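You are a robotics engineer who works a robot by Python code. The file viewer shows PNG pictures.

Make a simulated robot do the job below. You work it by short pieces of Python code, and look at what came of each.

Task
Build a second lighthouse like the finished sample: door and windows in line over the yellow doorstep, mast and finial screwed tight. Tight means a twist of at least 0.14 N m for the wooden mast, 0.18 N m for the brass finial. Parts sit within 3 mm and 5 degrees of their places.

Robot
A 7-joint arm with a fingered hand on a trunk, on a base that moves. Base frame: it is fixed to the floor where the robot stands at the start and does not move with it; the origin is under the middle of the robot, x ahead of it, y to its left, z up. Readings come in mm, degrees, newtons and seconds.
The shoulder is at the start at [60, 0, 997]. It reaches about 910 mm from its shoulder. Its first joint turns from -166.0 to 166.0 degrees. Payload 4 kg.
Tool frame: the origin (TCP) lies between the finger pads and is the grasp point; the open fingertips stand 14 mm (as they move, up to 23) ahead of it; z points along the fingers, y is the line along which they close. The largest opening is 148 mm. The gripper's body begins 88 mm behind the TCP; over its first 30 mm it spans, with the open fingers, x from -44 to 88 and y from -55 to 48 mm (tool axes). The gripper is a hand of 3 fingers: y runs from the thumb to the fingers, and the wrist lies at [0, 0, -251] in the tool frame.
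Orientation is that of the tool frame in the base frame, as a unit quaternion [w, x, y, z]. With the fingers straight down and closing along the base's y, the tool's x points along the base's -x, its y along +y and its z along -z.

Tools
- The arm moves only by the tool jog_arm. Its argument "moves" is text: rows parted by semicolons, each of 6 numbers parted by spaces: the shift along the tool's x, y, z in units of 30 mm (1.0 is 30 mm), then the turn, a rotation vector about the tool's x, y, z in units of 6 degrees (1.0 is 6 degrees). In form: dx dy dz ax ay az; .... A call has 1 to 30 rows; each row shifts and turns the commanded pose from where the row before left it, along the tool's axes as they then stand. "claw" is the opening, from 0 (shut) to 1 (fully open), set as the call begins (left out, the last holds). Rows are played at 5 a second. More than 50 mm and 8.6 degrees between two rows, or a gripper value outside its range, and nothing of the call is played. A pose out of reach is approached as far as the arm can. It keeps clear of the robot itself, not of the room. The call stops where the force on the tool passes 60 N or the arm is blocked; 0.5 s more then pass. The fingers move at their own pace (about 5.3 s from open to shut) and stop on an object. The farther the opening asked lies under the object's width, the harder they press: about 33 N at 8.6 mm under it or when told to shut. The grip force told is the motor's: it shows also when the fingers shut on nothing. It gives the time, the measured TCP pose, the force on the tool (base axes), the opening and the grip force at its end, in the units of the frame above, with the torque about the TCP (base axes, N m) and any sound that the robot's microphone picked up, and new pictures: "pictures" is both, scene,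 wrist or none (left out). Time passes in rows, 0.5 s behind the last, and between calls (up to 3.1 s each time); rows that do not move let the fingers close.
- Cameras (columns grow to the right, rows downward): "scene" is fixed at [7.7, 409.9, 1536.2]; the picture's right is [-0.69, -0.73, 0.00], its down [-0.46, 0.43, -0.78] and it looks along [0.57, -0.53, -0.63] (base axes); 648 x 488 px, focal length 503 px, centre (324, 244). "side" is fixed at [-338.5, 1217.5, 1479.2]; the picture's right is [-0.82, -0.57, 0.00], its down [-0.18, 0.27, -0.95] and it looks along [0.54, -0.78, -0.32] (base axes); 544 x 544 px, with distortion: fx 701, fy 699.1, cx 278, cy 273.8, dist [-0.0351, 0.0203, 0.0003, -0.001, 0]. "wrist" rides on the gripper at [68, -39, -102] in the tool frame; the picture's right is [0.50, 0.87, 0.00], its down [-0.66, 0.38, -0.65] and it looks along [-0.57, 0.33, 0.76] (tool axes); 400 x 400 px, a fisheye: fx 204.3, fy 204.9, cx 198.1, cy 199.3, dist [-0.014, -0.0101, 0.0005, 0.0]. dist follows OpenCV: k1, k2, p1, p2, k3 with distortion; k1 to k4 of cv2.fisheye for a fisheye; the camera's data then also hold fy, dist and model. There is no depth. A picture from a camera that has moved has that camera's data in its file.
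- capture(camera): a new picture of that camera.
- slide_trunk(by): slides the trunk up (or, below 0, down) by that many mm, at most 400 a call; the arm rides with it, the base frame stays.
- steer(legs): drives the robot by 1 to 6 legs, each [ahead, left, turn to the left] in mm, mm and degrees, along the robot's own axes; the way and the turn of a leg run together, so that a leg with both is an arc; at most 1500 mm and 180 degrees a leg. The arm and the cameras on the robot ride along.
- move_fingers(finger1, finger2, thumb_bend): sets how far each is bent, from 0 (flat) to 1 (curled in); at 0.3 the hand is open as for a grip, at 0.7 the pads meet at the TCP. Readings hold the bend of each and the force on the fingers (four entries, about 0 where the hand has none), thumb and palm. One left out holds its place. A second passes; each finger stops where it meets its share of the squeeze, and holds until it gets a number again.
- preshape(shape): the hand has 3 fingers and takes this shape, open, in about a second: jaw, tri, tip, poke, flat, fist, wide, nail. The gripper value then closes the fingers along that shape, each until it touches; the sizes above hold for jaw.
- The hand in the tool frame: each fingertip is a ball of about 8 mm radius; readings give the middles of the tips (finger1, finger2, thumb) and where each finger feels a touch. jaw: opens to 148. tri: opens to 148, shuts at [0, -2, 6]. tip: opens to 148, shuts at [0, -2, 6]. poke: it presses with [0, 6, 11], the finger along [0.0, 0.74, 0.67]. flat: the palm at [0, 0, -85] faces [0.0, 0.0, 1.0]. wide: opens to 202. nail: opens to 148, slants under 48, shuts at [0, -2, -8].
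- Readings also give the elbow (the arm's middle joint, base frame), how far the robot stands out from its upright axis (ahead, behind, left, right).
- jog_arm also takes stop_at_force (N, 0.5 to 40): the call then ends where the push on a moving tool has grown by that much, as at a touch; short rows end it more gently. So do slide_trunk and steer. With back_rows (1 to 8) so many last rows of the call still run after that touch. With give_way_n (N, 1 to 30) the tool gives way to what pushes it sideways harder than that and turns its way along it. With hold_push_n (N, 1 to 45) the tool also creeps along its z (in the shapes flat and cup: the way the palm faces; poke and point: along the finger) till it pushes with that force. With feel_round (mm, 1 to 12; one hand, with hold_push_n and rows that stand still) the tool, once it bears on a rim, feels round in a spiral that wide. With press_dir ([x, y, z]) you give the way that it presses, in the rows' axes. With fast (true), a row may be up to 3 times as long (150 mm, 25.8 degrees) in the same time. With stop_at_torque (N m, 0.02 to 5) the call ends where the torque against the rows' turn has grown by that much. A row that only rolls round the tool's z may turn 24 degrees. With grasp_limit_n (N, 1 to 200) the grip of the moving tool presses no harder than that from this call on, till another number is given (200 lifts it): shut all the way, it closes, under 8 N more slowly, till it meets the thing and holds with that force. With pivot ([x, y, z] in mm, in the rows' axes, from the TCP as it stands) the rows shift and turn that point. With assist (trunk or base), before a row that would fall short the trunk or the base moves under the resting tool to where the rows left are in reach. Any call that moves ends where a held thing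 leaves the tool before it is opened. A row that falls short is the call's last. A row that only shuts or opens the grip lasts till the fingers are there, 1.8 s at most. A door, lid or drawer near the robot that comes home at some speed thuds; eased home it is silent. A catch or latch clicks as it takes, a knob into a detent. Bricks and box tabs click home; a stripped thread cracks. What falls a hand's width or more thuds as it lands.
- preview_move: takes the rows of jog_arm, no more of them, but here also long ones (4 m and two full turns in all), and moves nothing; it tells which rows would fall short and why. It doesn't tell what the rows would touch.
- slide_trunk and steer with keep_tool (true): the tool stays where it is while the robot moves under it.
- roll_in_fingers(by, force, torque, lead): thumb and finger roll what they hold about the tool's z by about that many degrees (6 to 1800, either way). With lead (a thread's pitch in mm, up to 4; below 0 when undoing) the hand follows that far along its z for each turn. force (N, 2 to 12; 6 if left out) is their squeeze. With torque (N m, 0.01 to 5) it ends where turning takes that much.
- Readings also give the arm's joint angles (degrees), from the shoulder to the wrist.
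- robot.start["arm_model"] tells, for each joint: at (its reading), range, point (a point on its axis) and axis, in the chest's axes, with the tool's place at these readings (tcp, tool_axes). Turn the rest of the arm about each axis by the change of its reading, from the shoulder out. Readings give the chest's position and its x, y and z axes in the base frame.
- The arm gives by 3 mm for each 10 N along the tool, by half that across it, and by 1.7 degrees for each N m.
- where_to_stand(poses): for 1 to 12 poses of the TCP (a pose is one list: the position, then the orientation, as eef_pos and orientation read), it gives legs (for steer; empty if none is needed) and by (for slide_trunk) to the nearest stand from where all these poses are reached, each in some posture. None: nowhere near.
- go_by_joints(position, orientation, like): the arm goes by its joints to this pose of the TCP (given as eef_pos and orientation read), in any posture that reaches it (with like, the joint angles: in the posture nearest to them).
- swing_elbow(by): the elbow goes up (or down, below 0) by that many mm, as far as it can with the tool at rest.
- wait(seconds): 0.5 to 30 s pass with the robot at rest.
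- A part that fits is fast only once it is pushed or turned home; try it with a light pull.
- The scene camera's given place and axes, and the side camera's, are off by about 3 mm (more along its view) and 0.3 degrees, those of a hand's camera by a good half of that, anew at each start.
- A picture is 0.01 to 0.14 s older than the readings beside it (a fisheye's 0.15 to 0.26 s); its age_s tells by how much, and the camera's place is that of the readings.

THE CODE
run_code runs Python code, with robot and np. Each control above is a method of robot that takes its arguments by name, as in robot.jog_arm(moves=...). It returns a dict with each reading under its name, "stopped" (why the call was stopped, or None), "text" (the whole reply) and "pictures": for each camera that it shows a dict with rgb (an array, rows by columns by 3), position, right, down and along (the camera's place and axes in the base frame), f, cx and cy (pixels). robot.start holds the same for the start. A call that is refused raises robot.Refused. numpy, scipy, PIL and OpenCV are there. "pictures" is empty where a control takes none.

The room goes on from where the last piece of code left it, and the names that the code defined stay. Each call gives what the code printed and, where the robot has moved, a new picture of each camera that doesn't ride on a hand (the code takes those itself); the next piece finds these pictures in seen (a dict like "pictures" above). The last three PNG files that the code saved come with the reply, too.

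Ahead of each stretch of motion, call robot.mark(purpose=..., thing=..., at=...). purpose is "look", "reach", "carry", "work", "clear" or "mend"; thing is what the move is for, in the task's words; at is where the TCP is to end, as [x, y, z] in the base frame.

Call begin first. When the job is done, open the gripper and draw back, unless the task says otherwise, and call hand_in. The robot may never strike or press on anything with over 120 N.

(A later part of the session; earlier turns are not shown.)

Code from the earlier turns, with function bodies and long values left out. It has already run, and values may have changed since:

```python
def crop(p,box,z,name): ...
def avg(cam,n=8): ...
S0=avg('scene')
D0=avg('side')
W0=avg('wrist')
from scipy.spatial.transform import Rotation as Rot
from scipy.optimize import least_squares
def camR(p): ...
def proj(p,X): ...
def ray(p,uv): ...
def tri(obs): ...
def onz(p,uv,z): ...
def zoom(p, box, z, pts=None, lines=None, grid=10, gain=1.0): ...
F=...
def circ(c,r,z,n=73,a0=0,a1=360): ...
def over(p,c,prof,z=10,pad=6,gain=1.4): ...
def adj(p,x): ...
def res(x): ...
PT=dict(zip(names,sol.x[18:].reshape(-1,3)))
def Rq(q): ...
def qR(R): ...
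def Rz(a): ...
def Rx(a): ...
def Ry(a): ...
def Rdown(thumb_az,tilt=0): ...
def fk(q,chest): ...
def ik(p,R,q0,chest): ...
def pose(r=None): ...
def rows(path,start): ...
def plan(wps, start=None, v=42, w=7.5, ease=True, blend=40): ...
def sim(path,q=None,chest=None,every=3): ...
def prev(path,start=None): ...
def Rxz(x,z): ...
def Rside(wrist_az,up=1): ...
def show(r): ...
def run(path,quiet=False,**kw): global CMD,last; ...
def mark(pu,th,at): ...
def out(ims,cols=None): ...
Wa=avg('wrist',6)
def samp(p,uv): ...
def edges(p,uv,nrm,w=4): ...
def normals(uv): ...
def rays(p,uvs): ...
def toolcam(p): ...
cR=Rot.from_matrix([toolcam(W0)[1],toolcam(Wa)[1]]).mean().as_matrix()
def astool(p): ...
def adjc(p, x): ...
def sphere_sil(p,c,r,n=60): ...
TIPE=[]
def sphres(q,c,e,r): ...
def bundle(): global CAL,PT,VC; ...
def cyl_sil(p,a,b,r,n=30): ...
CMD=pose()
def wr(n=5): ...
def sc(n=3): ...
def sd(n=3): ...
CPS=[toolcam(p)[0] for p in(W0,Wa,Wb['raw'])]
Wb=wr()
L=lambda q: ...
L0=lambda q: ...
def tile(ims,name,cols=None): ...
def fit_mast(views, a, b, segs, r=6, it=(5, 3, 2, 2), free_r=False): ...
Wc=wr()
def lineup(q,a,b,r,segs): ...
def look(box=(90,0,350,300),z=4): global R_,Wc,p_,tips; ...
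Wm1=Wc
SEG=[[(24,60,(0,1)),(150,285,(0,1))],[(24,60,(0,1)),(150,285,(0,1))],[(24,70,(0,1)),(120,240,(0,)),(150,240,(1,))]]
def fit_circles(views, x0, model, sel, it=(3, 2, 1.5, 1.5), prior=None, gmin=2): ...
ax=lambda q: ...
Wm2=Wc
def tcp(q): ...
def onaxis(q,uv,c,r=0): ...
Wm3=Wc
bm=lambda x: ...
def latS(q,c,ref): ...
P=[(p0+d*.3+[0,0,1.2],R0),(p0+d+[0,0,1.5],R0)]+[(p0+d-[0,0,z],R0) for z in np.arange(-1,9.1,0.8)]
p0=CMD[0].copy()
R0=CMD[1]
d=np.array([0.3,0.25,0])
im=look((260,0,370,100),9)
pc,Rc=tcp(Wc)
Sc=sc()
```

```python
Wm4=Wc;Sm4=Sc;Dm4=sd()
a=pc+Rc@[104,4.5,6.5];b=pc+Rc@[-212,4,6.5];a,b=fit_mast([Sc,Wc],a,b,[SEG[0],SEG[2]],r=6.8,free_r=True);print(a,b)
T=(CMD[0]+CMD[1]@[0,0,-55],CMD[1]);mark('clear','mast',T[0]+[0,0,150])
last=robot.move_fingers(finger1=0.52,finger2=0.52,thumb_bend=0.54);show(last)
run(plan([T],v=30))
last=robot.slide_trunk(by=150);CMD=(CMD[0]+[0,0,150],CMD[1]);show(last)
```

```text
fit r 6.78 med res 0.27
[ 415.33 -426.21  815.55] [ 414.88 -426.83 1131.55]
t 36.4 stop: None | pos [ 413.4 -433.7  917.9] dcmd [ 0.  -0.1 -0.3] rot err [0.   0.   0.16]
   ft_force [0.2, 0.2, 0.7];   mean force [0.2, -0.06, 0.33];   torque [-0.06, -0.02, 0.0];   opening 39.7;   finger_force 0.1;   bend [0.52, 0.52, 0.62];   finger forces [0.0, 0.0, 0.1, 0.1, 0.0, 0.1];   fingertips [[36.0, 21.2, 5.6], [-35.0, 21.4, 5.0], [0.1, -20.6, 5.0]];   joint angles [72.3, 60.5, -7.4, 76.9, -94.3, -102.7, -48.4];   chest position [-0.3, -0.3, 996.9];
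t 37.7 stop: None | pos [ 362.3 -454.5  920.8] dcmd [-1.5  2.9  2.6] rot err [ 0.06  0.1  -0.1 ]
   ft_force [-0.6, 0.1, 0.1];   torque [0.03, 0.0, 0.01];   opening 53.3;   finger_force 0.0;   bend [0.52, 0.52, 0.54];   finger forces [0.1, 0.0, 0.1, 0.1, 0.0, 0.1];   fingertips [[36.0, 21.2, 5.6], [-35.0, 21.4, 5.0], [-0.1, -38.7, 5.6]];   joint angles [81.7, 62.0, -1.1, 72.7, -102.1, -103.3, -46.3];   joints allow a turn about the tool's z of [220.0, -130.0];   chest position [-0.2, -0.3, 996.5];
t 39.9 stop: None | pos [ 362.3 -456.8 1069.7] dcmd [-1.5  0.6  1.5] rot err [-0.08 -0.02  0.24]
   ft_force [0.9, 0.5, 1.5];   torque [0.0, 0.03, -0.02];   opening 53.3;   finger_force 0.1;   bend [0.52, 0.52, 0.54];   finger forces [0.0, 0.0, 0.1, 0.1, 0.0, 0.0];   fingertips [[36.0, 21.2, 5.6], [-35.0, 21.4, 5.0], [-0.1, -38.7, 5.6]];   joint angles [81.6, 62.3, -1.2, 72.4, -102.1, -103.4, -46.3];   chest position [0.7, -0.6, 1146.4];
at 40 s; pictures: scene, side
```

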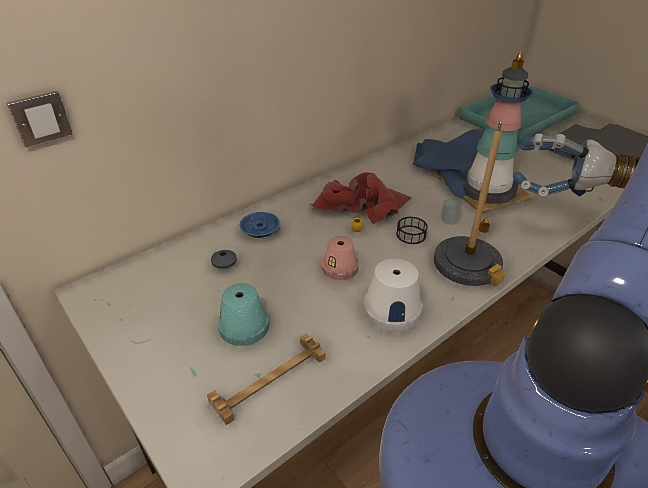

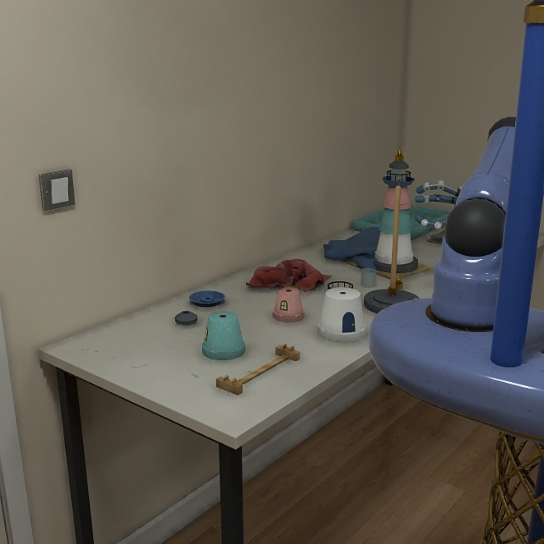

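```python
B=np.array([415.6,-427.8,0.])
def handpts(R1=40,R3=None):
    R3=R1 if R3 is None else R3;o=[([0,0,-108],48),([0,0,-140],40),([0,0,-180],42),([0,0,-215],50),([0,0,-251],58),([70,-40,-106],18)]
    for az,R in((30,R1),(150,R1),(270,R3)):
        c,s=np.cos(np.radians(az)),np.sin(np.radians(az));k=37+0.4*R
        for rr,z,rad in((R,6,9),((R+k)/2+2,-14,10),(k,-33,12),((k+34)/2,-58,11),(34,-85,12)):o.append(([rr*c,rr*s,z],rad))
    return np.array([x[0] for x in o],float),np.array([x[1] for x in o],float)
def cyl_d(X,c,r,top):
    dr=np.hypot(X[:,0]-c[0],X[:,1]-c[1])-r;dz=X[:,2]-top;return np.where((dr>0)&(dz>0),np.hypot(dr,dz),np.maximum(dr,dz))
OBS={'mast':(B,7,1132),'sample':([562,-740],60,1160)}
def clear(path,R1=40,R3=None,obs=None):
    H,rad=handpts(R1,R3)
    for k,o in (obs or OBS).items():
        d=[(cyl_d(p+H@R.T,*o)-rad).min() for p,R in path];print(k,'min clearance %.0f at row %d'%(min(d),np.argmin(d)),end='; ')
    print()
ch=np.array(last['chest position']);qa,_=ik(*CMD,np.array(last['joint angles']),ch)
Rt=Rdown(180);qb,e=ik(B+[0,-15,1175],Rt,np.array([50,35,0,45,0,95,-50.]),ch);print(qb,e)
W_=[]
for t in np.linspace(0,1,9)[1:-1]:
    q=qa+(qb-qa)*t+np.sin(np.pi*t)*np.array([8,-38,0,54,10,0,0]);W_.append(fk(q,ch)[:2])
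P=plan(W_+[(B+[0,-15,1175],Rt),(B+[0,0,1160],Rt)],v=44,w=8,blend=60);print(len(P))
clear(P);prev(P);sim(P,every=2)
```

```text
[ 51.19  40.05  -0.11  48.45   0.07  91.5  -51.27] 0.001765697954383316
27
mast min clearance 24 at row 23; sample min clearance 179 at row 5; 
every row is in reach
fingertips at the last pose, as now bent (base frame): [[435.0, -391.0, 1157.0], [435.0, -462.0, 1157.0], [376.0, -427.0, 1157.0]]
0 [ 366. -463. 1073.] [  82.   61.   -1.   74. -101. -101.  -46.] 0.0 elbow [ 105. -310. 1278.]
2 [ 375. -490. 1099.] [ 82.  54.  -1.  82. -94. -92. -46.] 0.0 elbow [ 101. -291. 1317.]
4 [ 379. -521. 1128.] [ 81.  45.  -2.  91. -86. -80. -48.] 0.0 elbow [ 101. -262. 1358.]
6 [ 369. -547. 1149.] [ 79.  37.  -3.  99. -77. -69. -47.] 0.0 elbow [ 102. -230. 1393.]
8 [ 347. -567. 1163.] [ 77.  30.  -5. 106. -69. -56. -48.] 0.0 elbow [ 102. -195. 1421.]
10 [ 315. -578. 1169.] [ 74.  23.  -6. 111. -62. -43. -46.] 0.0 elbow [ 101. -162. 1442.]
12 [ 279. -582. 1168.] [ 71.  18.  -8. 114. -54. -29. -46.] 0.0 elbow [ 100. -133. 1456.]
14 [ 246. -577. 1162.] [ 69.  14.  -8. 115. -50. -13. -42.] 0.0 elbow [  99. -112. 1464.]
16 [ 226. -568. 1156.] [ 78.  13.   7. 111. -40.   7. -44.] 0.0 elbow [  87. -107. 1467.]
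18 [ 231. -553. 1152.] [ 77.  15.  11. 103. -31.  27. -45.] 0.0 elbow [  94. -117. 1463.]
20 [ 272. -531. 1154.] [ 74.  21.  14.  89. -24.  49. -45.] 0.0 elbow [ 112. -145. 1449.]
22 [ 336. -499. 1162.] [ 69.  30.  18.  71. -18.  71. -45.] 0.0 elbow [ 142. -180. 1422.]
24 [ 407. -447. 1171.] [ 62.  38.  21.  54. -14.  87. -44.] 0.0 elbow [ 184. -201. 1390.]
26 [ 416. -428. 1160.] [ 61.  38.  21.  57. -13.  87. -43.] 0.0 elbow [ 185. -199. 1391.]
at 40 s; pictures: scene, side
```

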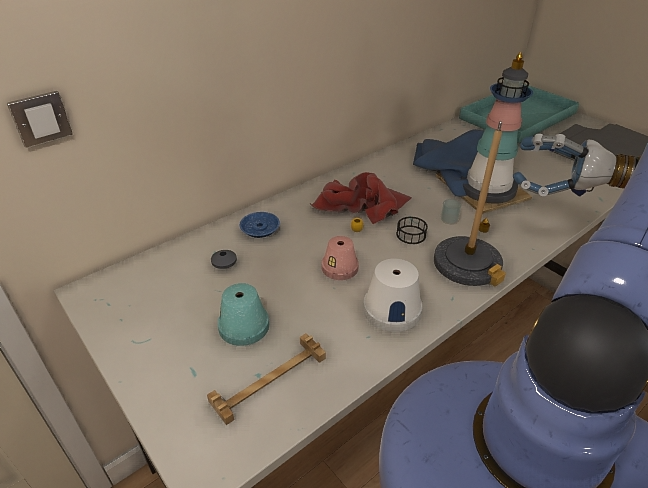

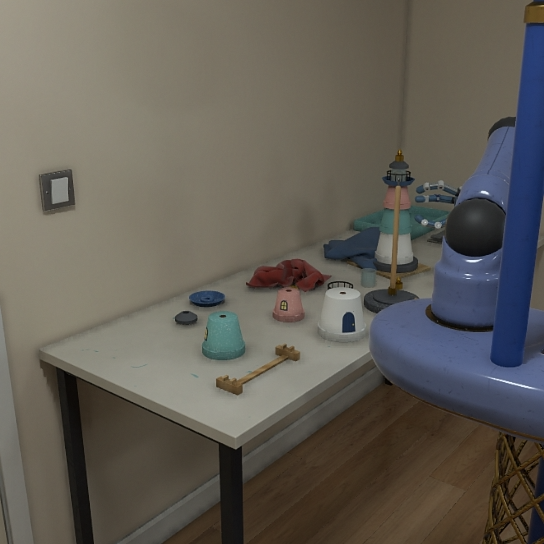

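```python
W_=[]
for t in np.linspace(0,1,9)[1:-1]:
    q=qa+(qb-qa)*t+np.sin(np.pi*t)*np.array([2,-38,0,52,10,0,0]);W_.append(fk(q,ch)[:2])
P=plan(W_+[(B+[0,-8,1178],Rt),(B+[0,0,1150],Rt)],v=44,w=8,blend=60);print(len(P))
clear(P);r=robot.preview_move(moves=rows(P,CMD));print(r['text'])
H,rad=handpts();ok=min((cyl_d(p+H@R.T,*OBS['mast'])-rad).min() for p,R in P)>20 and 'every row' in r['text']
if ok:
    mark('reach','mast',B+[0,0,1092])
    run(P+[P[-1]]*2,claw=0.36)
    im=look((0,0,400,400),3);Wt1=Wc;print(tcp(Wc)[0]);St1=sc();Dt1=sd();out(im)
```

```text
24
mast min clearance 23 at row 20; sample min clearance 164 at row 5; 
every row is in reach
fingertips at the last pose, as now bent (base frame): [[435.0, -391.0, 1147.0], [435.0, -462.0, 1147.0], [376.0, -427.0, 1147.0]]
t 45.1 stop: None | pos [ 414.2 -427.4 1154.2] dcmd [-1.4  0.4  4.2] rot err [ 0.24 -0.08  0.  ]
   ft_force [-0.3, 0.0, 0.6];   mean force [0.21, 0.03, -0.44];   torque [0.02, -0.02, 0.01];   opening 52.8;   finger_force 0.0;   bend [0.56, 0.56, 0.56];   finger forces [0.1, 0.1, 0.1, 0.0, 0.1, 0.1];   fingertips [[30.1, 16.7, 6.0], [-30.0, 16.9, 6.3], [-0.2, -35.2, 5.7]];   joint angles [65.1, 39.1, 28.8, 57.9, -17.5, 86.9, -41.0];   joints allow a turn about the tool's z of [230.0, -140.0];   chest position [-0.3, -0.4, 1146.9];
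[ 414.78 -427.29 1152.91]
at 45 s; pictures: scene, side, p028.png
```

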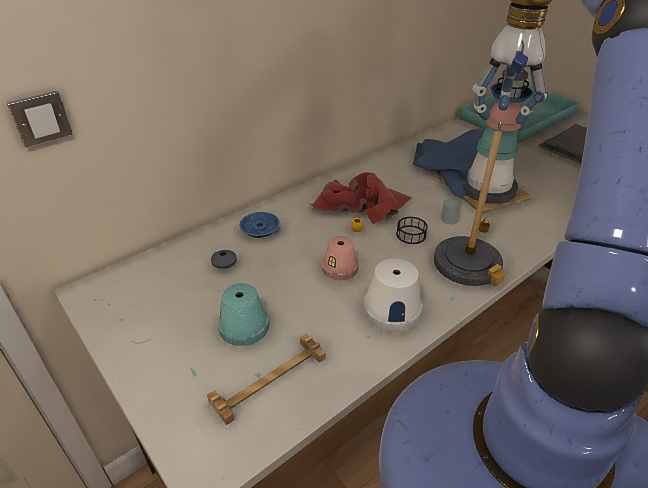

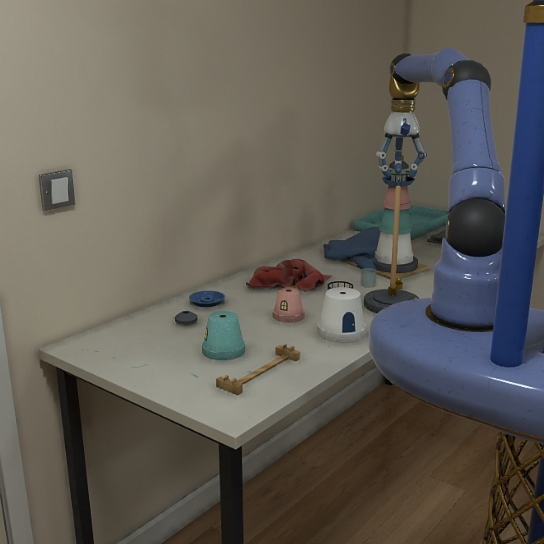

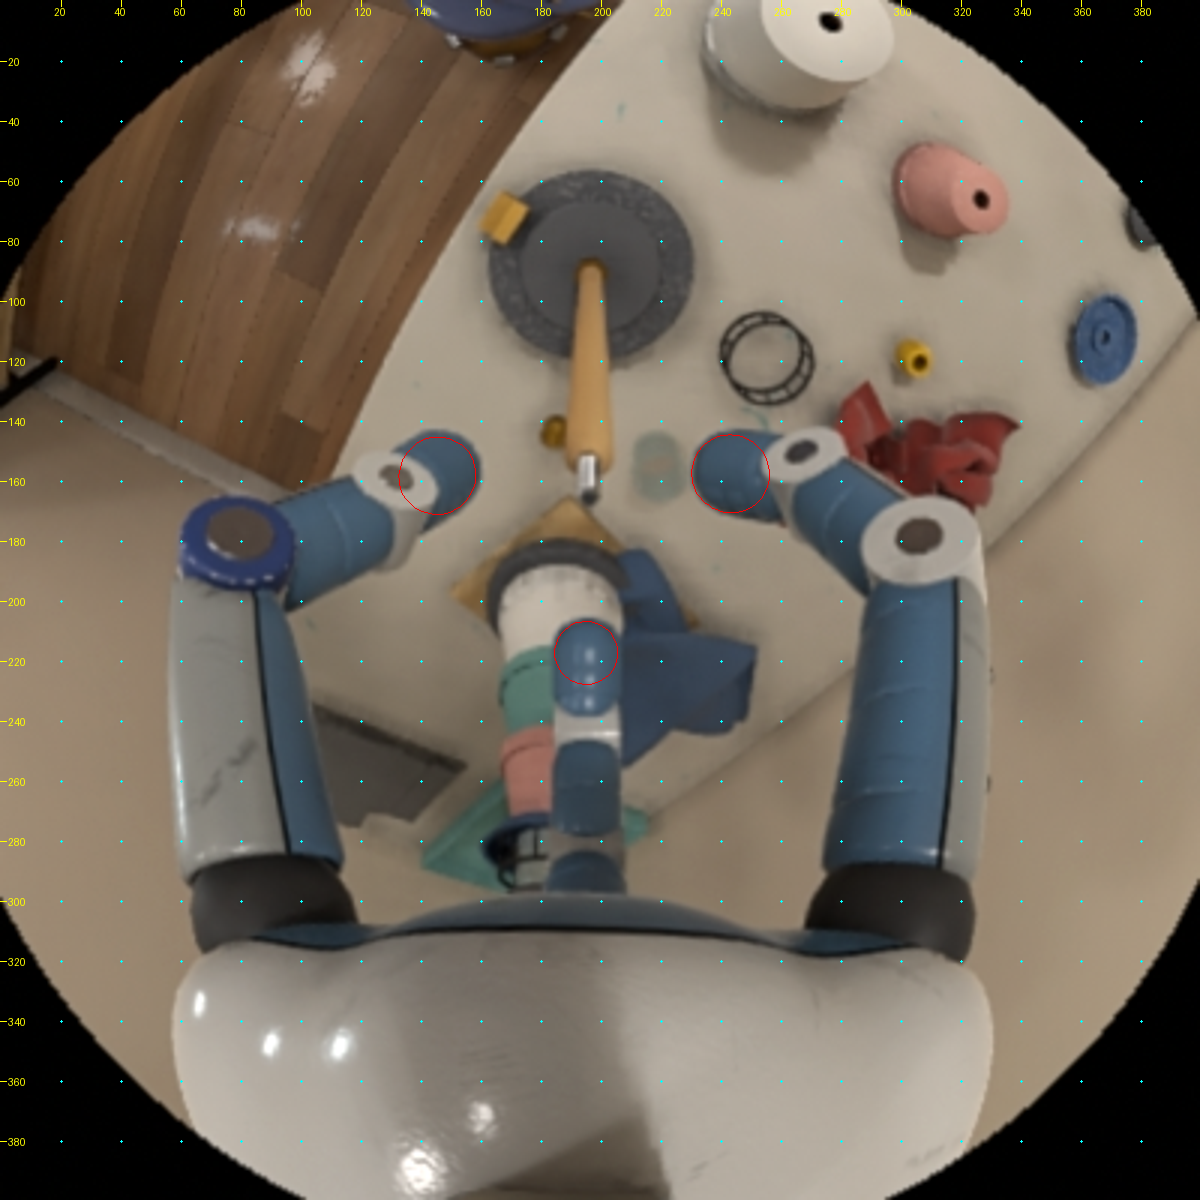

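```python
out([zoom(Wt1,(150,0,280,180),7,gain=1.2),zoom(Wt1,(270,0,400,180),7,gain=1.2)])
out([zoom(St1,(465,80,550,145),11,gain=1.4),zoom(Dt1,(370,140,435,200),12,gain=1.5)])
```

```text
at 45 s; pictures: p029.png, p030.png
```

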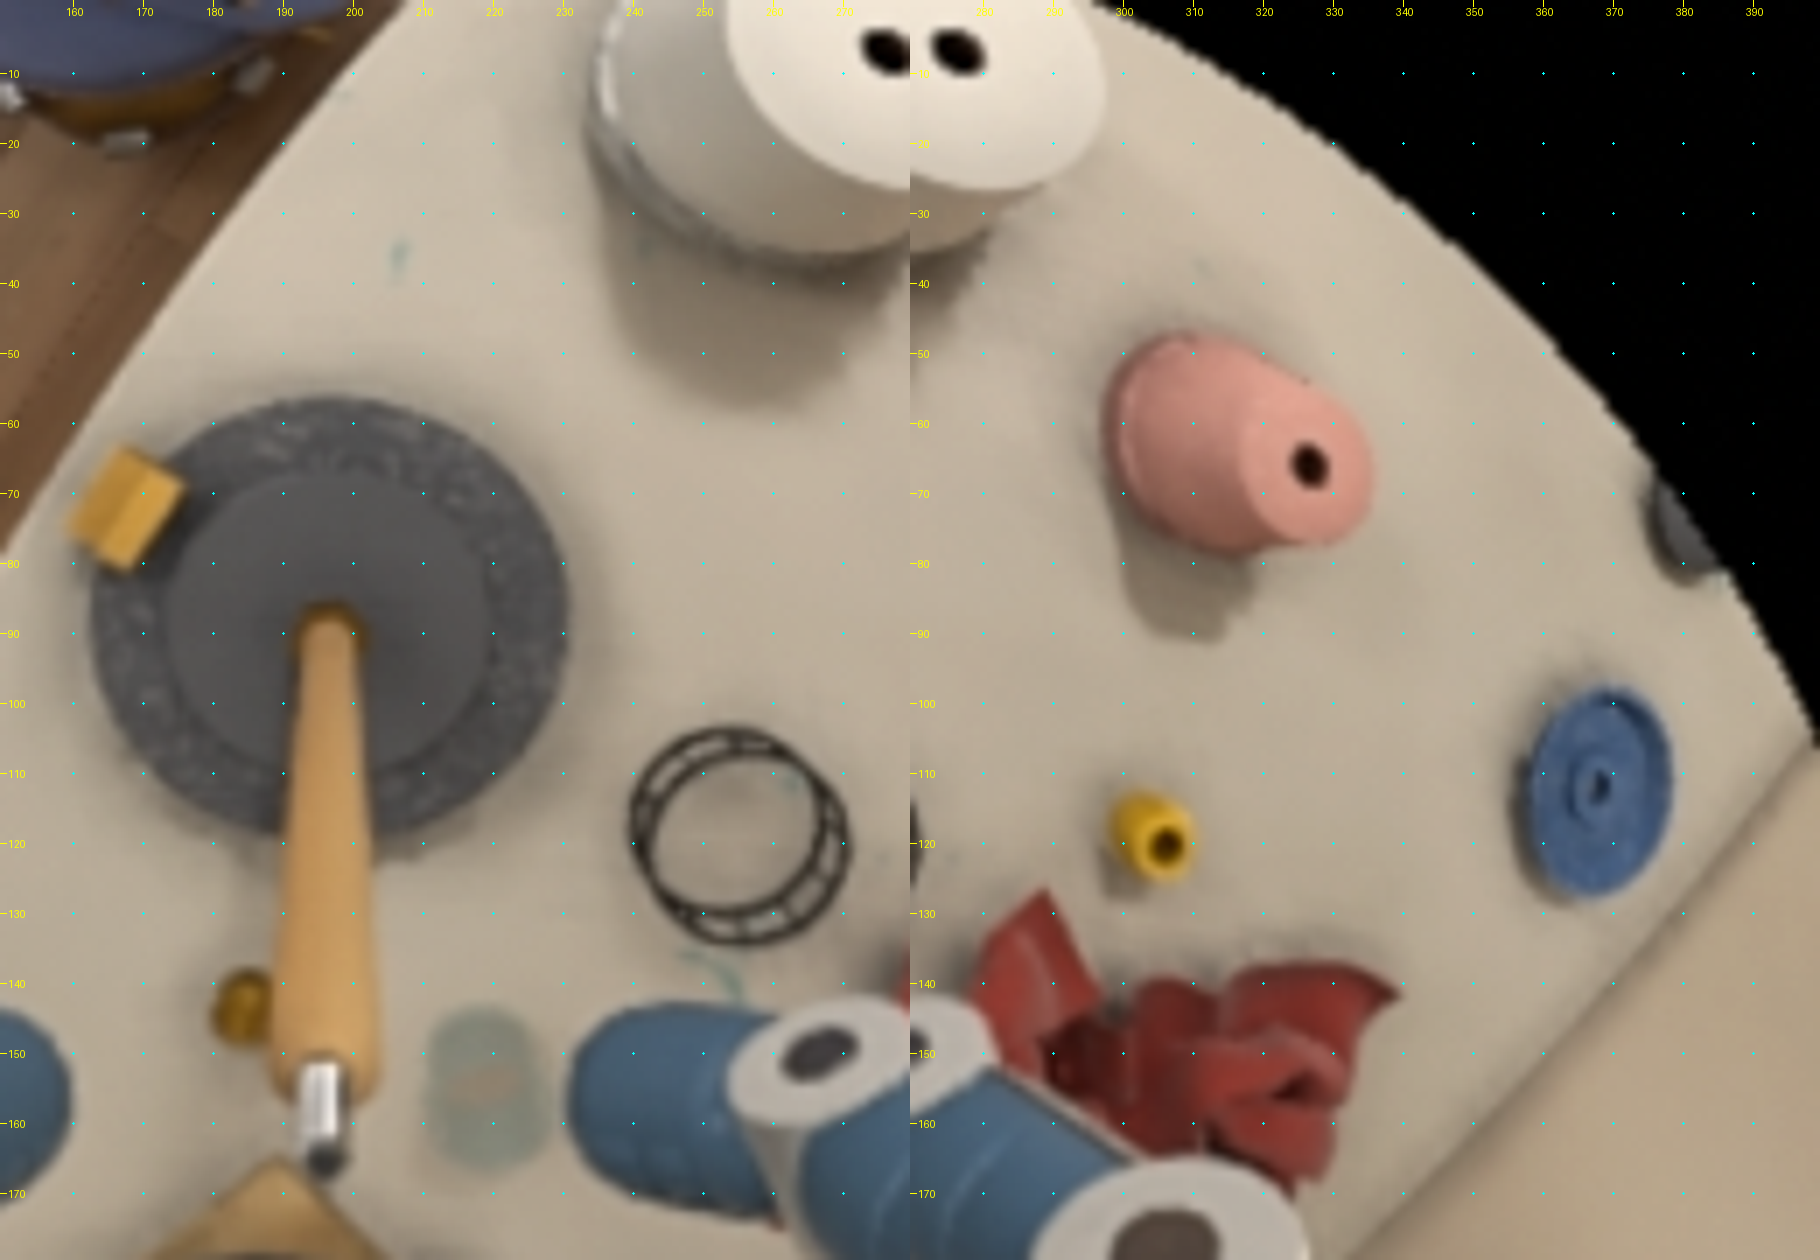

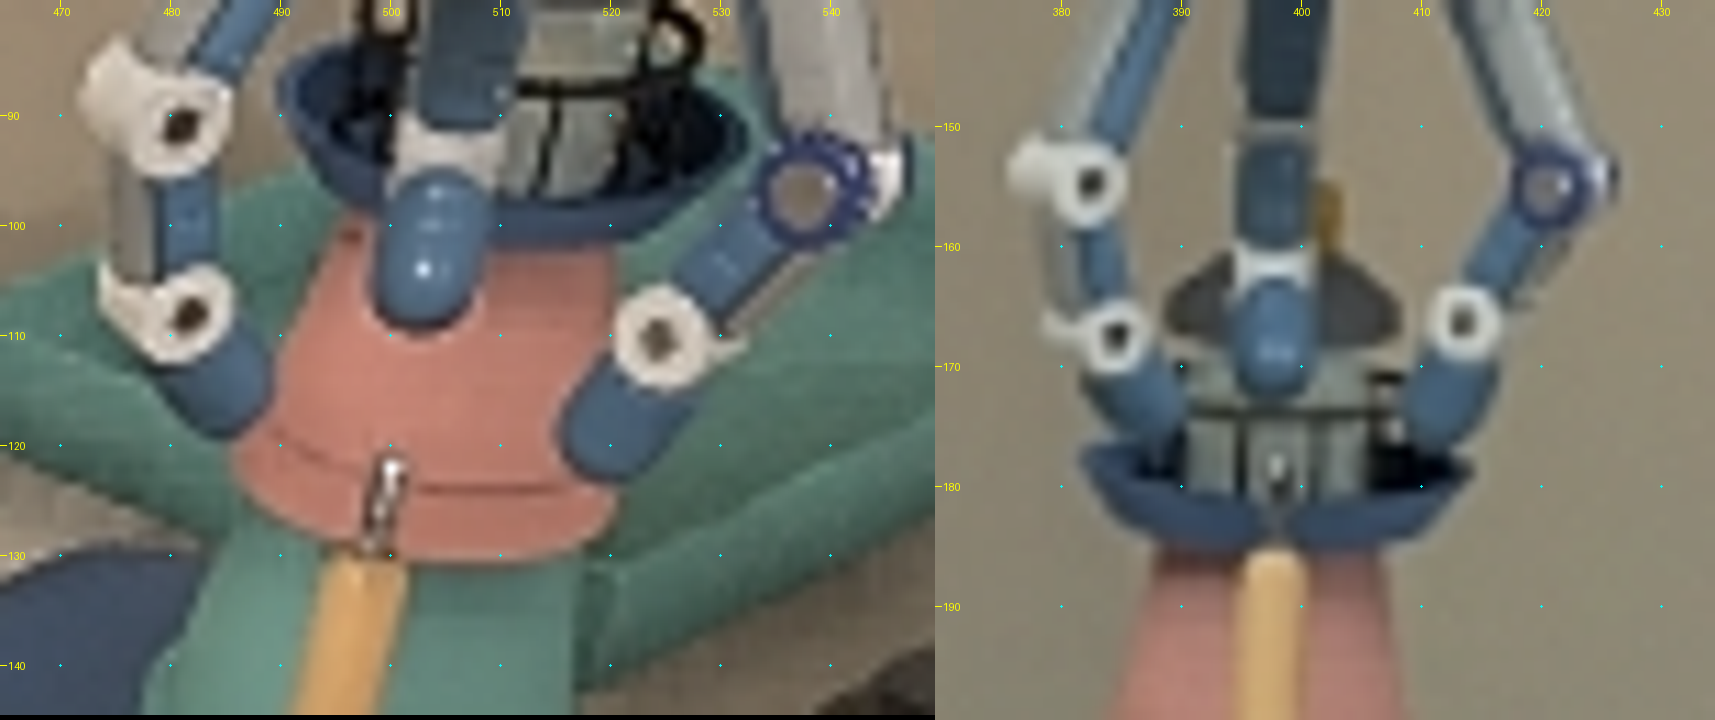

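```python
cp=np.mean(CPS,0);print(cp,np.std(CPS,0))
def fuse(p):
    q=dict(p);P_,R=pose(p['r']);q['position']=(p['position']+P_+R@cp)/2
    q['right'],q['down'],q['along']=Rot.from_matrix([camR(p),cR@R.T]).mean().as_matrix();return q
for k in F: F[k].pop('Wa',None)
V={'S':('s',S0),'D':('d',D0),'W':('w',fuse(W0)),'T1':('w',fuse(Wt1['raw'])),'M3':('w',fuse(Wm3['raw']))}
for k,uv in dict(white=(276.4,6.9),pink=(326.6,66.1),saucer=(367.7,112),spot3=(206.6,36.5),stepA=(167.3,63.2)).items():F[k]['T1']=uv
F['bead']=dict(S=(356.6,220.1),T1=(306,120.2));F['cloth']=dict(S=(372.6,223.5),D=(305,291.3),T1=(289,126.2))
F['j1']=dict(S=(480.9,90.9),D=(382.5,154.7),T1=(305.8,178.2));F['j2']=dict(S=(481.9,108.2),D=(384.7,167.4),T1=(266.6,150.2))
F['j3']=dict(S=(537.5,97.2),D=(420.3,155.2),T1=(79.3,177.2));F['j4']=dict(S=(524.3,110.5),D=(413.3,166.4),T1=(131.8,158.3))
F['tip']=dict(S=(500.1,122),D=(398.1,177.6),T1=(195.8,165.2))
F['studfoot']=dict(S=(468.7,254.6),D=(391.9,295.3),M3=(313.8,38.9))
TABLE=['spot1','spot2','spot3']
import inspect
def bundle(sp=.5):
    global CAL,VC,PT
    names=[k for k in F if len(F[k])>1];wv=[k for k in V if k not in('S','D')]
    X0=np.array([tri([(V[c][1],np.array(uv)) for c,uv in F[k].items()])[0] for k in names]);n0=20+6*len(wv)
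    def cams(x):
        cal={'s':x[:6],'d':x[6:12],'w':x[12:18]}
        return cal,{k:adjc(p,cal[t]+(x[20+6*wv.index(k):26+6*wv.index(k)] if k in wv else 0)) for k,(t,p) in V.items()}
    idx={c:[i for i,k in enumerate(names) if c in F[k]] for c in V};ob={c:np.array([F[names[i]][c] for i in idx[c]]) for c in V}
    q0=astool(W0);tr=[(c,rays(q0,e)@camR(q0).T) for c,e in TIPE if len(e)]
    def res(x):
        cal,cs=cams(x);X=x[n0:].reshape(-1,3);r=[((proj(cs[c],X[idx[c]])-ob[c])/0.3).ravel() for c in V if idx[c]]
        r.append(x[:18]/np.array([3,3,5,.25,.25,.25]*2+[1.7,1.7,2.5,.2,.2,.2]));r.append([(x[18]-8.5)/.3,(x[19]-1)/1]);r.append(x[20:n0]/np.array([sp,sp,sp,.07,.07,.07]*len(wv)))
        z=np.array([X[names.index(k),2] for k in TABLE]);r.append((z-z.mean())/0.3)
        q=adjc(q0,cal['w']);Rc=camR(q)
        for c,d in tr:
            v=c+[0,0,x[19]]-q['position'];L=np.linalg.norm(v);r.append((np.arccos(d@Rc@v/L)-np.arcsin(x[18]/L))*204/2.5)
        return np.concatenate(r)
    s=least_squares(res,np.r_[np.zeros(18),8.5,0,np.zeros(6*len(wv)),X0.ravel()],loss='soft_l1',f_scale=2)
    CAL,VC=cams(s.x);PT=dict(zip(names,s.x[n0:].reshape(-1,3)));print(CAL,s.x[18:n0],s.cost)
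    print('; '.join('%s %s e%.1f'%(k,PT[k].round(1),max(np.abs(proj(VC[c],PT[k])[0]-uv).max() for c,uv in F[k].items())) for k in names))
bundle()
def wr(n=5):
    p=avg('wrist',n);p['r']=last;q=adjc(fuse(p),CAL['w']);q['raw']=p;return q
def tcp(q):
    f=fuse(q['raw']);R=camR(f).T@cR;return f['position']-R@cp,R
def recal(q,t): n=adjc(fuse(q['raw']) if t=='w' else q['raw'],CAL[t]);n['raw']=q['raw'];return n
Wt1=recal(Wt1,'w');St1=recal(St1,'s');Dt1=recal(Dt1,'d');print('tcp',tcp(Wt1)[0])
a,b=fit_mast([St1,Dt1,recal(Wm4,'w'),Wt1],B+[0,0,815],B+[0,0,1131],[[(25,270,(0,1))]]*2+[SEG[2],[(40,270,(0,1))]],r=6.8,free_r=True);print(a,b)
xb=fit_circles([VC['S'],VC['D'],VC['T1']],[415,-427,75.2,799,53,805],lambda x:[(np.array([x[0],x[1],x[3]-20]),x[2]),(np.array([x[0],x[1],x[3]]),x[2]),(np.array([x[0],x[1],x[5]]),x[4])],[[(0,-85,30),(1,88,268)]]*2+[[(1,-160,35),(1,80,160),(2,-150,150)]])
```

```text
[  66.83  -38.59 -102.5 ] [0.89 0.75 1.46]
{'s': array([ 1.74, -4.  , -2.28,  0.1 , -0.05,  0.08]), 'd': array([-0.58, -0.31,  2.45, -0.06, -0.06,  0.04]), 'w': array([ 1.82,  1.64, -4.19,  0.15, -0.06,  0.07])} [ 8.31 -1.56 -0.15  0.24 -0.1   0.01  0.04  0.06  0.18  0.12  0.03  0.04 -0.04 -0.04  0.52  0.07 -0.34 -0.01 -0.02 -0.02] 33.05060992166593
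white [ 438.1 -191.4  885.9] e0.0; pink [ 604.6 -204.7  853.2] e0.1; teal [611.1  58.8 869. ] e0.2; saucer [ 847.2 -163.7  791.8] e0.4; roof [799.1 -23.4 808.5] e0.0; stud [ 413.8 -425.8  822.8] e0.0; fintip [ 461.6 -565.5  818.5] e0.3; masttip [466.2 -69.5 807.1] e0.3; mastwood [467.  -50.6 808.1] e0.2; nut [484.2 245.4 807.4] e0.1; spot1 [ 421.8 -101.9  780.6] e0.1; spot2 [584.1 192.4 780.6] e0.1; spot3 [ 371.7 -309.8  780.6] e0.1; knob [ 392.4 -165.2  822.1] e0.0; stepA [ 330.6 -405.6  804.1] e0.5; rack1 [452.3 209.2 780.4] e0.1; rack2 [441.    8.5 780.1] e0.1; pinkwin [ 596.5 -170.8  824.4] e0.1; board [ 505.4 -625.2  779.7] e0.2; rackT1 [450.5 209.7 801.7] e0.3; bead [ 678.4 -336.8  808. ] e0.3; cloth [ 663.7 -380.3  784.2] e0.1; j1 [ 437.  -373.3 1197.9] e0.1; j2 [ 433.  -381.2 1165.3] e0.1; j3 [ 355.4 -419.  1198.5] e0.1; j4 [ 372.3 -419.9 1168.6] e0.2; tip [ 415.3 -427.2 1131.2] e1.0; studfoot [ 414.5 -426.   810.5] e0.7
tcp [ 414.49 -427.35 1153.55]
fit r 6.91 med res 0.58
[ 413.65 -426.21  815.  ] [ 416.63 -429.38 1131.  ]
fit [ 415.23 -427.85   75.45  801.97   51.34  797.1 ] med res px 0.12
at 45 s; pictures: none, as the robot has not moved
```

```python
print(np.array(CPS))
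for q in(W0,Wa,Wb['raw'],Wm1['raw'],Wm2['raw'],Wm3['raw'],Wm4['raw'],Wt1['raw']):
    P_,R=pose(q['r']);f=fk(q['r']['joint angles'],np.array(q['r']['chest position']));print(q['position']-P_-R@[68,-39,-102],'fk-eef',f[0]-P_,np.degrees(Rot.from_matrix(toolcam(q)[1]@cR.T).as_rotvec()))
print({c:(proj(VC[c],PT['tip'])[0]-uv).round(1) for c,uv in F['tip'].items()})
```

```text
[[  67.29  -38.4  -103.43]
 [  67.7   -38.24 -103.35]
 [  67.26  -38.92 -104.14]
 [  67.44  -37.62 -103.75]
 [  67.71  -39.94 -102.84]
 [  67.83  -38.5  -102.3 ]
 [  67.69  -38.35 -104.55]
 [  67.55  -38.1  -104.69]
 [  65.77  -39.72  -99.83]
 [  65.49  -38.24 -100.78]
 [  65.29  -39.03 -102.15]
 [  66.1   -39.46 -100.96]
 [  66.31  -39.28 -100.89]
 [  65.8   -37.29 -102.69]
 [  67.13  -37.76 -101.17]]
[0.7  0.6  1.44] fk-eef [ 0.14  0.53 -0.73] [-0.01 -0.02  0.02]
[ 0.75 -0.34  1.35] fk-eef [-1.13  0.08 -0.86] [ 0.01  0.02 -0.02]
[-0.95 -0.24  0.85] fk-eef [-0.45 -0.11 -0.53] [-0.01 -0.   -0.01]
[2.27 0.3  2.23] fk-eef [ 0.8  -0.39  0.35] [ 0.24 -0.02 -0.07]
[0.76 1.21 2.51] fk-eef [-0.51  0.01  0.05] [-0.08  0.15  0.  ]
[-0.12 -0.1   2.71] fk-eef [-0.44  0.02 -0.14] [-0.05 -0.    0.05]
[-1.37  1.24  2.2 ] fk-eef [-1.5   0.12  2.26] [ 0.13  0.12 -0.05]
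[ 1.24 -0.87 -0.83] fk-eef [-0.48 -1.27 -0.11] [ 0.03  0.15 -0.02]
{'S': array([ 0.1, -0.6]), 'D': array([0.1, 1. ]), 'T1': array([ 0. , -0.1])}
at 45 s; pictures: none, as the robot has not moved
```

```python
pc,Rc=tcp(Wt1);B=np.array([415.3,-427.6,0.]);CMD=(pc,Rt)
last=robot.preshape(shape='tip');show(last)
P=plan([(B+[0,0,1090],Rt)],v=24);run(P+[P[-1]]*2,claw=0.18)
im=look((100,80,300,280),5);Wt2=Wc;print(tcp(Wc)[0]);St2=sc();out([im,zoom(St2,(460,100,540,180),10,gain=1.4)])
```

```text
t 46.0 stop: None | pos [ 414.2 -427.7 1154.2] dcmd [-0.3 -0.4  0.6] rot err [ 0.24 -0.08  0.  ]
   ft_force [0.4, 0.1, 0.2];   torque [0.02, 0.0, -0.02];   opening 142.4;   finger_force 0.1;   bend [0.3, 0.31, 0.32];   finger forces [0.0, 0.0, 0.0, 0.1, 0.1, 0.0];   fingertips [[70.1, 41.7, 5.9], [-69.3, 39.4, 5.6], [0.0, -81.5, 6.6]];   joint angles [65.1, 39.1, 28.8, 57.9, -17.5, 86.8, -41.0];   chest position [-0.3, -0.5, 1146.9];
t 47.9 stop: None | pos [ 414.3 -429.3 1090. ] dcmd [-1.  -1.7  0. ] rot err [ 0.24 -0.08  0.  ]
   ft_force [-0.5, -0.4, 0.4];   mean force [0.21, 0.15, 0.03];   torque [0.0, -0.01, 0.0];   opening 38.3;   finger_force 0.5;   bend [0.61, 0.62, 0.57];   finger forces [0.0, 0.1, 0.1, 0.0, 0.0, 0.0];   fingertips [[21.5, 11.8, 6.6], [-20.6, 12.0, 6.2], [0.2, -31.8, 6.1]];   joint angles [67.2, 40.6, 29.8, 67.6, -19.1, 76.7, -39.2];   joints allow a turn about the tool's z of [230.0, -150.0];   chest position [0.9, 0.5, 1147.1];
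[ 414.62 -428.81 1091.05]
at 48 s; pictures: scene, side, p031.png
```

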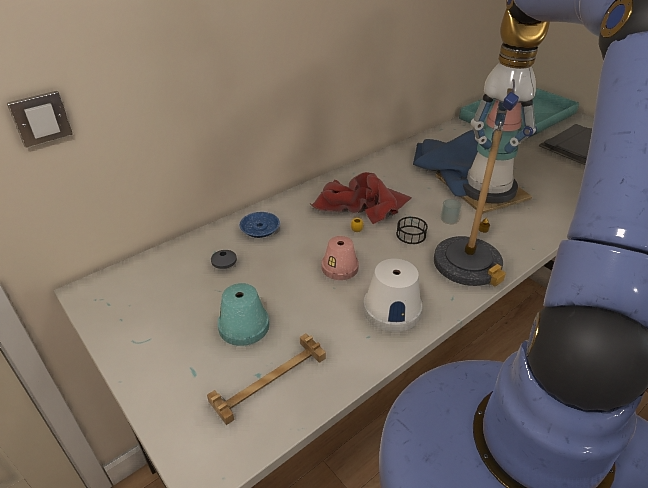

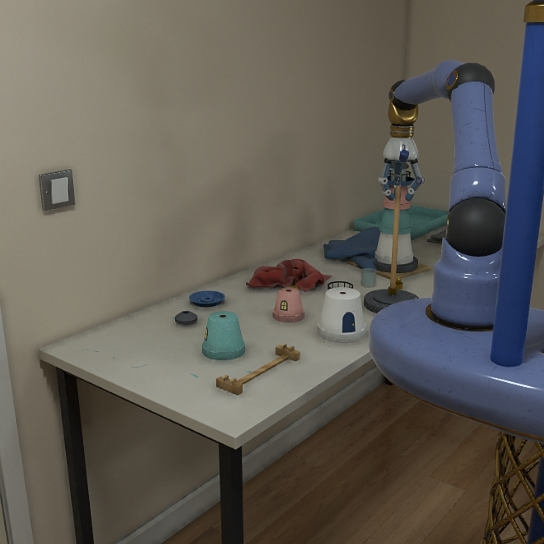

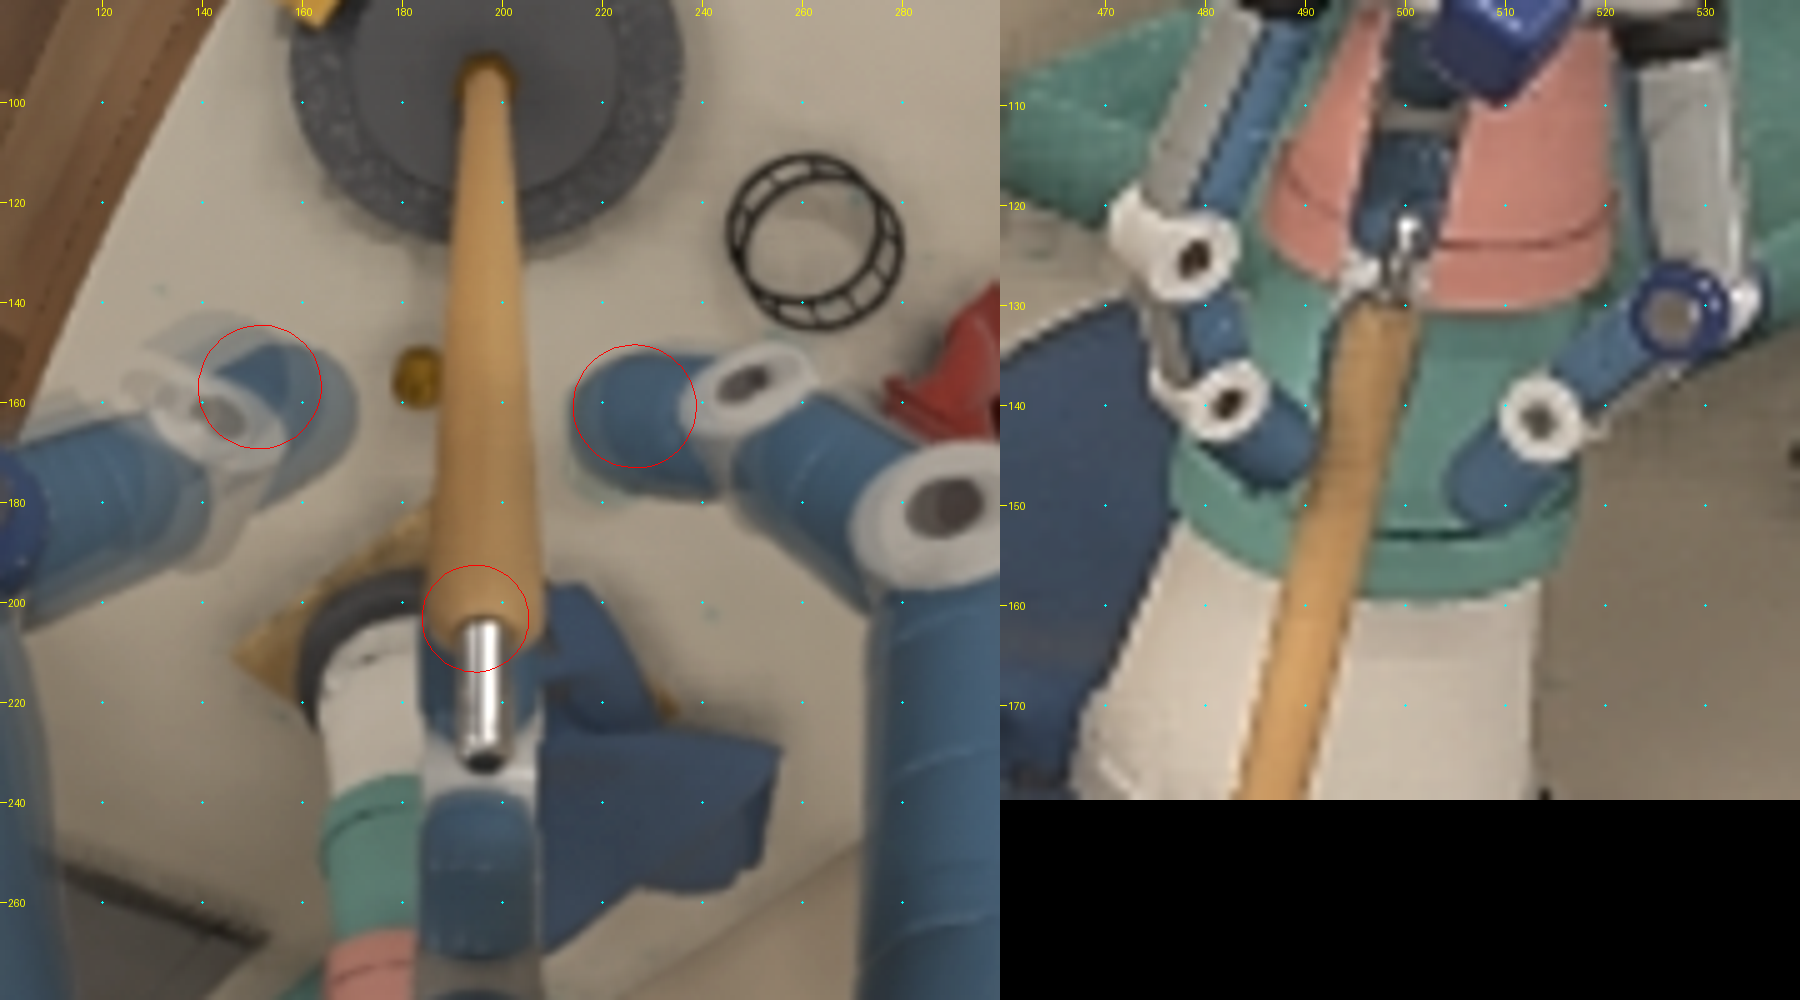

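```python
def avg(cam,n=4,skip=3):
    ims=[]
    for i in range(n+skip):
        p=robot.capture(camera=cam)['pictures'][cam]
        if i>=skip: ims.append(p['rgb'].astype(float))
    p=dict(p);p['rgb']=np.clip(np.mean(ims,0)+.5,0,255).astype(np.uint8);return p
X,e=tri([(Wt1,np.array((195.8,165.2))),(Wt2,np.array((196.4,231.8)))]);pc,Rc=tcp(Wt2);print(X,(X-pc)@Rc)
d=np.r_[np.clip(X[:2]-pc[:2],-2,2),0];T=(CMD[0]+d,CMD[1]);mark('work','mast',T[0])
run([T]*7,claw=0,grasp_limit_n=6)
im=look((100,80,300,280),4);out(im)
```

```text
[ 413.85 -425.19 1134.92] [  3.79  -0.73 -43.86]
t 49.9 stop: None | pos [ 413.4 -426.4 1090.1] dcmd [-1.1 -0.8  0.1] rot err [ 0.08 -0.08  0.  ]
   ft_force [-0.2, -0.6, -0.7];   mean force [0.29, -0.64, 0.43];   torque [-0.01, 0.0, -0.01];   opening 9.6;   finger_force 4.1;   bend [0.68, 0.67, 0.67];   finger forces [3.8, 5.0, 0.0, 0.0, 3.0, 0.0];   fingertips [[10.7, 6.1, 5.7], [-11.8, 7.1, 6.2], [-0.8, -12.1, 6.0]];   touch [[4.6, 2.8, 6.4], [-7.3, 4.3, 6.1], [-0.9, -6.0, 5.5]];   joint angles [67.3, 40.1, 29.9, 68.6, -19.0, 76.2, -38.9];   joints allow a turn about the tool's z of [230.0, -150.0];   chest position [1.0, 0.4, 1147.1];
at 50 s; pictures: scene, side, p032.png
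```

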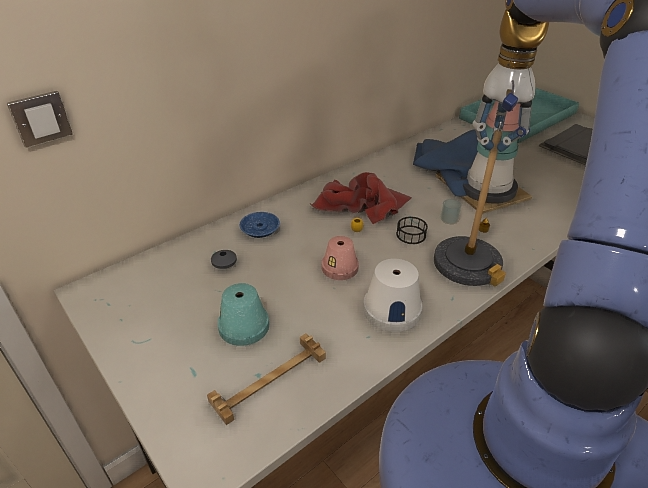

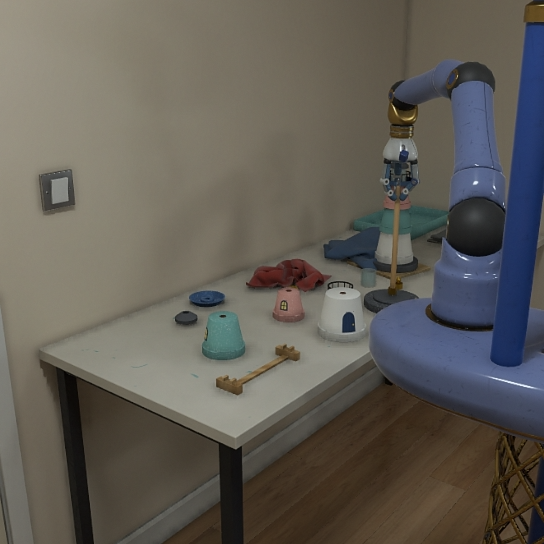

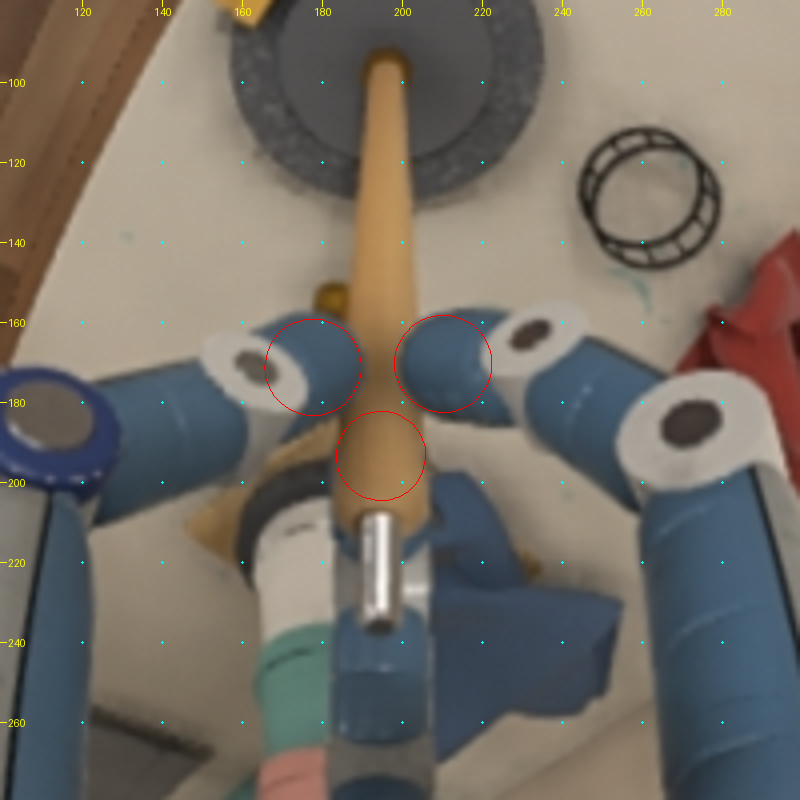

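```python
Wt3=Wc
last=robot.roll_in_fingers(by=720,force=8,torque=0.19,lead=1.25);print(last['text'])
im=look((100,40,300,280),4);Sc=sc();out([im,zoom(Sc,(440,215,510,290),8,gain=1.4),zoom(St2,(440,215,510,290),8,gain=1.4)])
```

```text
time_s: 83.5
eef_pos: [413.4, -426.7, 1087.1]
orientation: [0.006, -0.704, 0.71, -0.002]
ft_force: [-0.1, 0.2, 0.0]
mean force: [-0.24, 0.47, -0.79]
torque: [0.01, 0.02, 0.01]
opening: 17.6
finger_force: 0.3
shape: tip
bend: [0.65, 0.65, 0.65]
finger forces: [0.0, 0.0, 0.0, 0.0, 0.0, 0.0]
fingertips: [[15.2, 8.1, 7.0], [-14.3, 9.1, 5.9], [0.7, -17.2, 5.4]]
joint angles: [33.3, 40.5, -30.6, 68.8, 20.7, 75.9, 117.7]
elbow: [248.4, -150.3, 1383.5]
trunk travel left (down, up): [-583.0, 7.0]
robot x, y, heading: [0.2, 3.0, 0.4]
stands out: [476.0, 285.0, 304.0, 523.0]
chest position: [0.2, -0.1, 1147.5]
chest axes: [[1.0, 0.0, -0.0001], [0.0, 1.0, 0.0], [0.0001, 0.0, 1.0]]
fingers rolled: 720.0
strokes: 5
at 84 s; pictures: scene, side, p033.png
```

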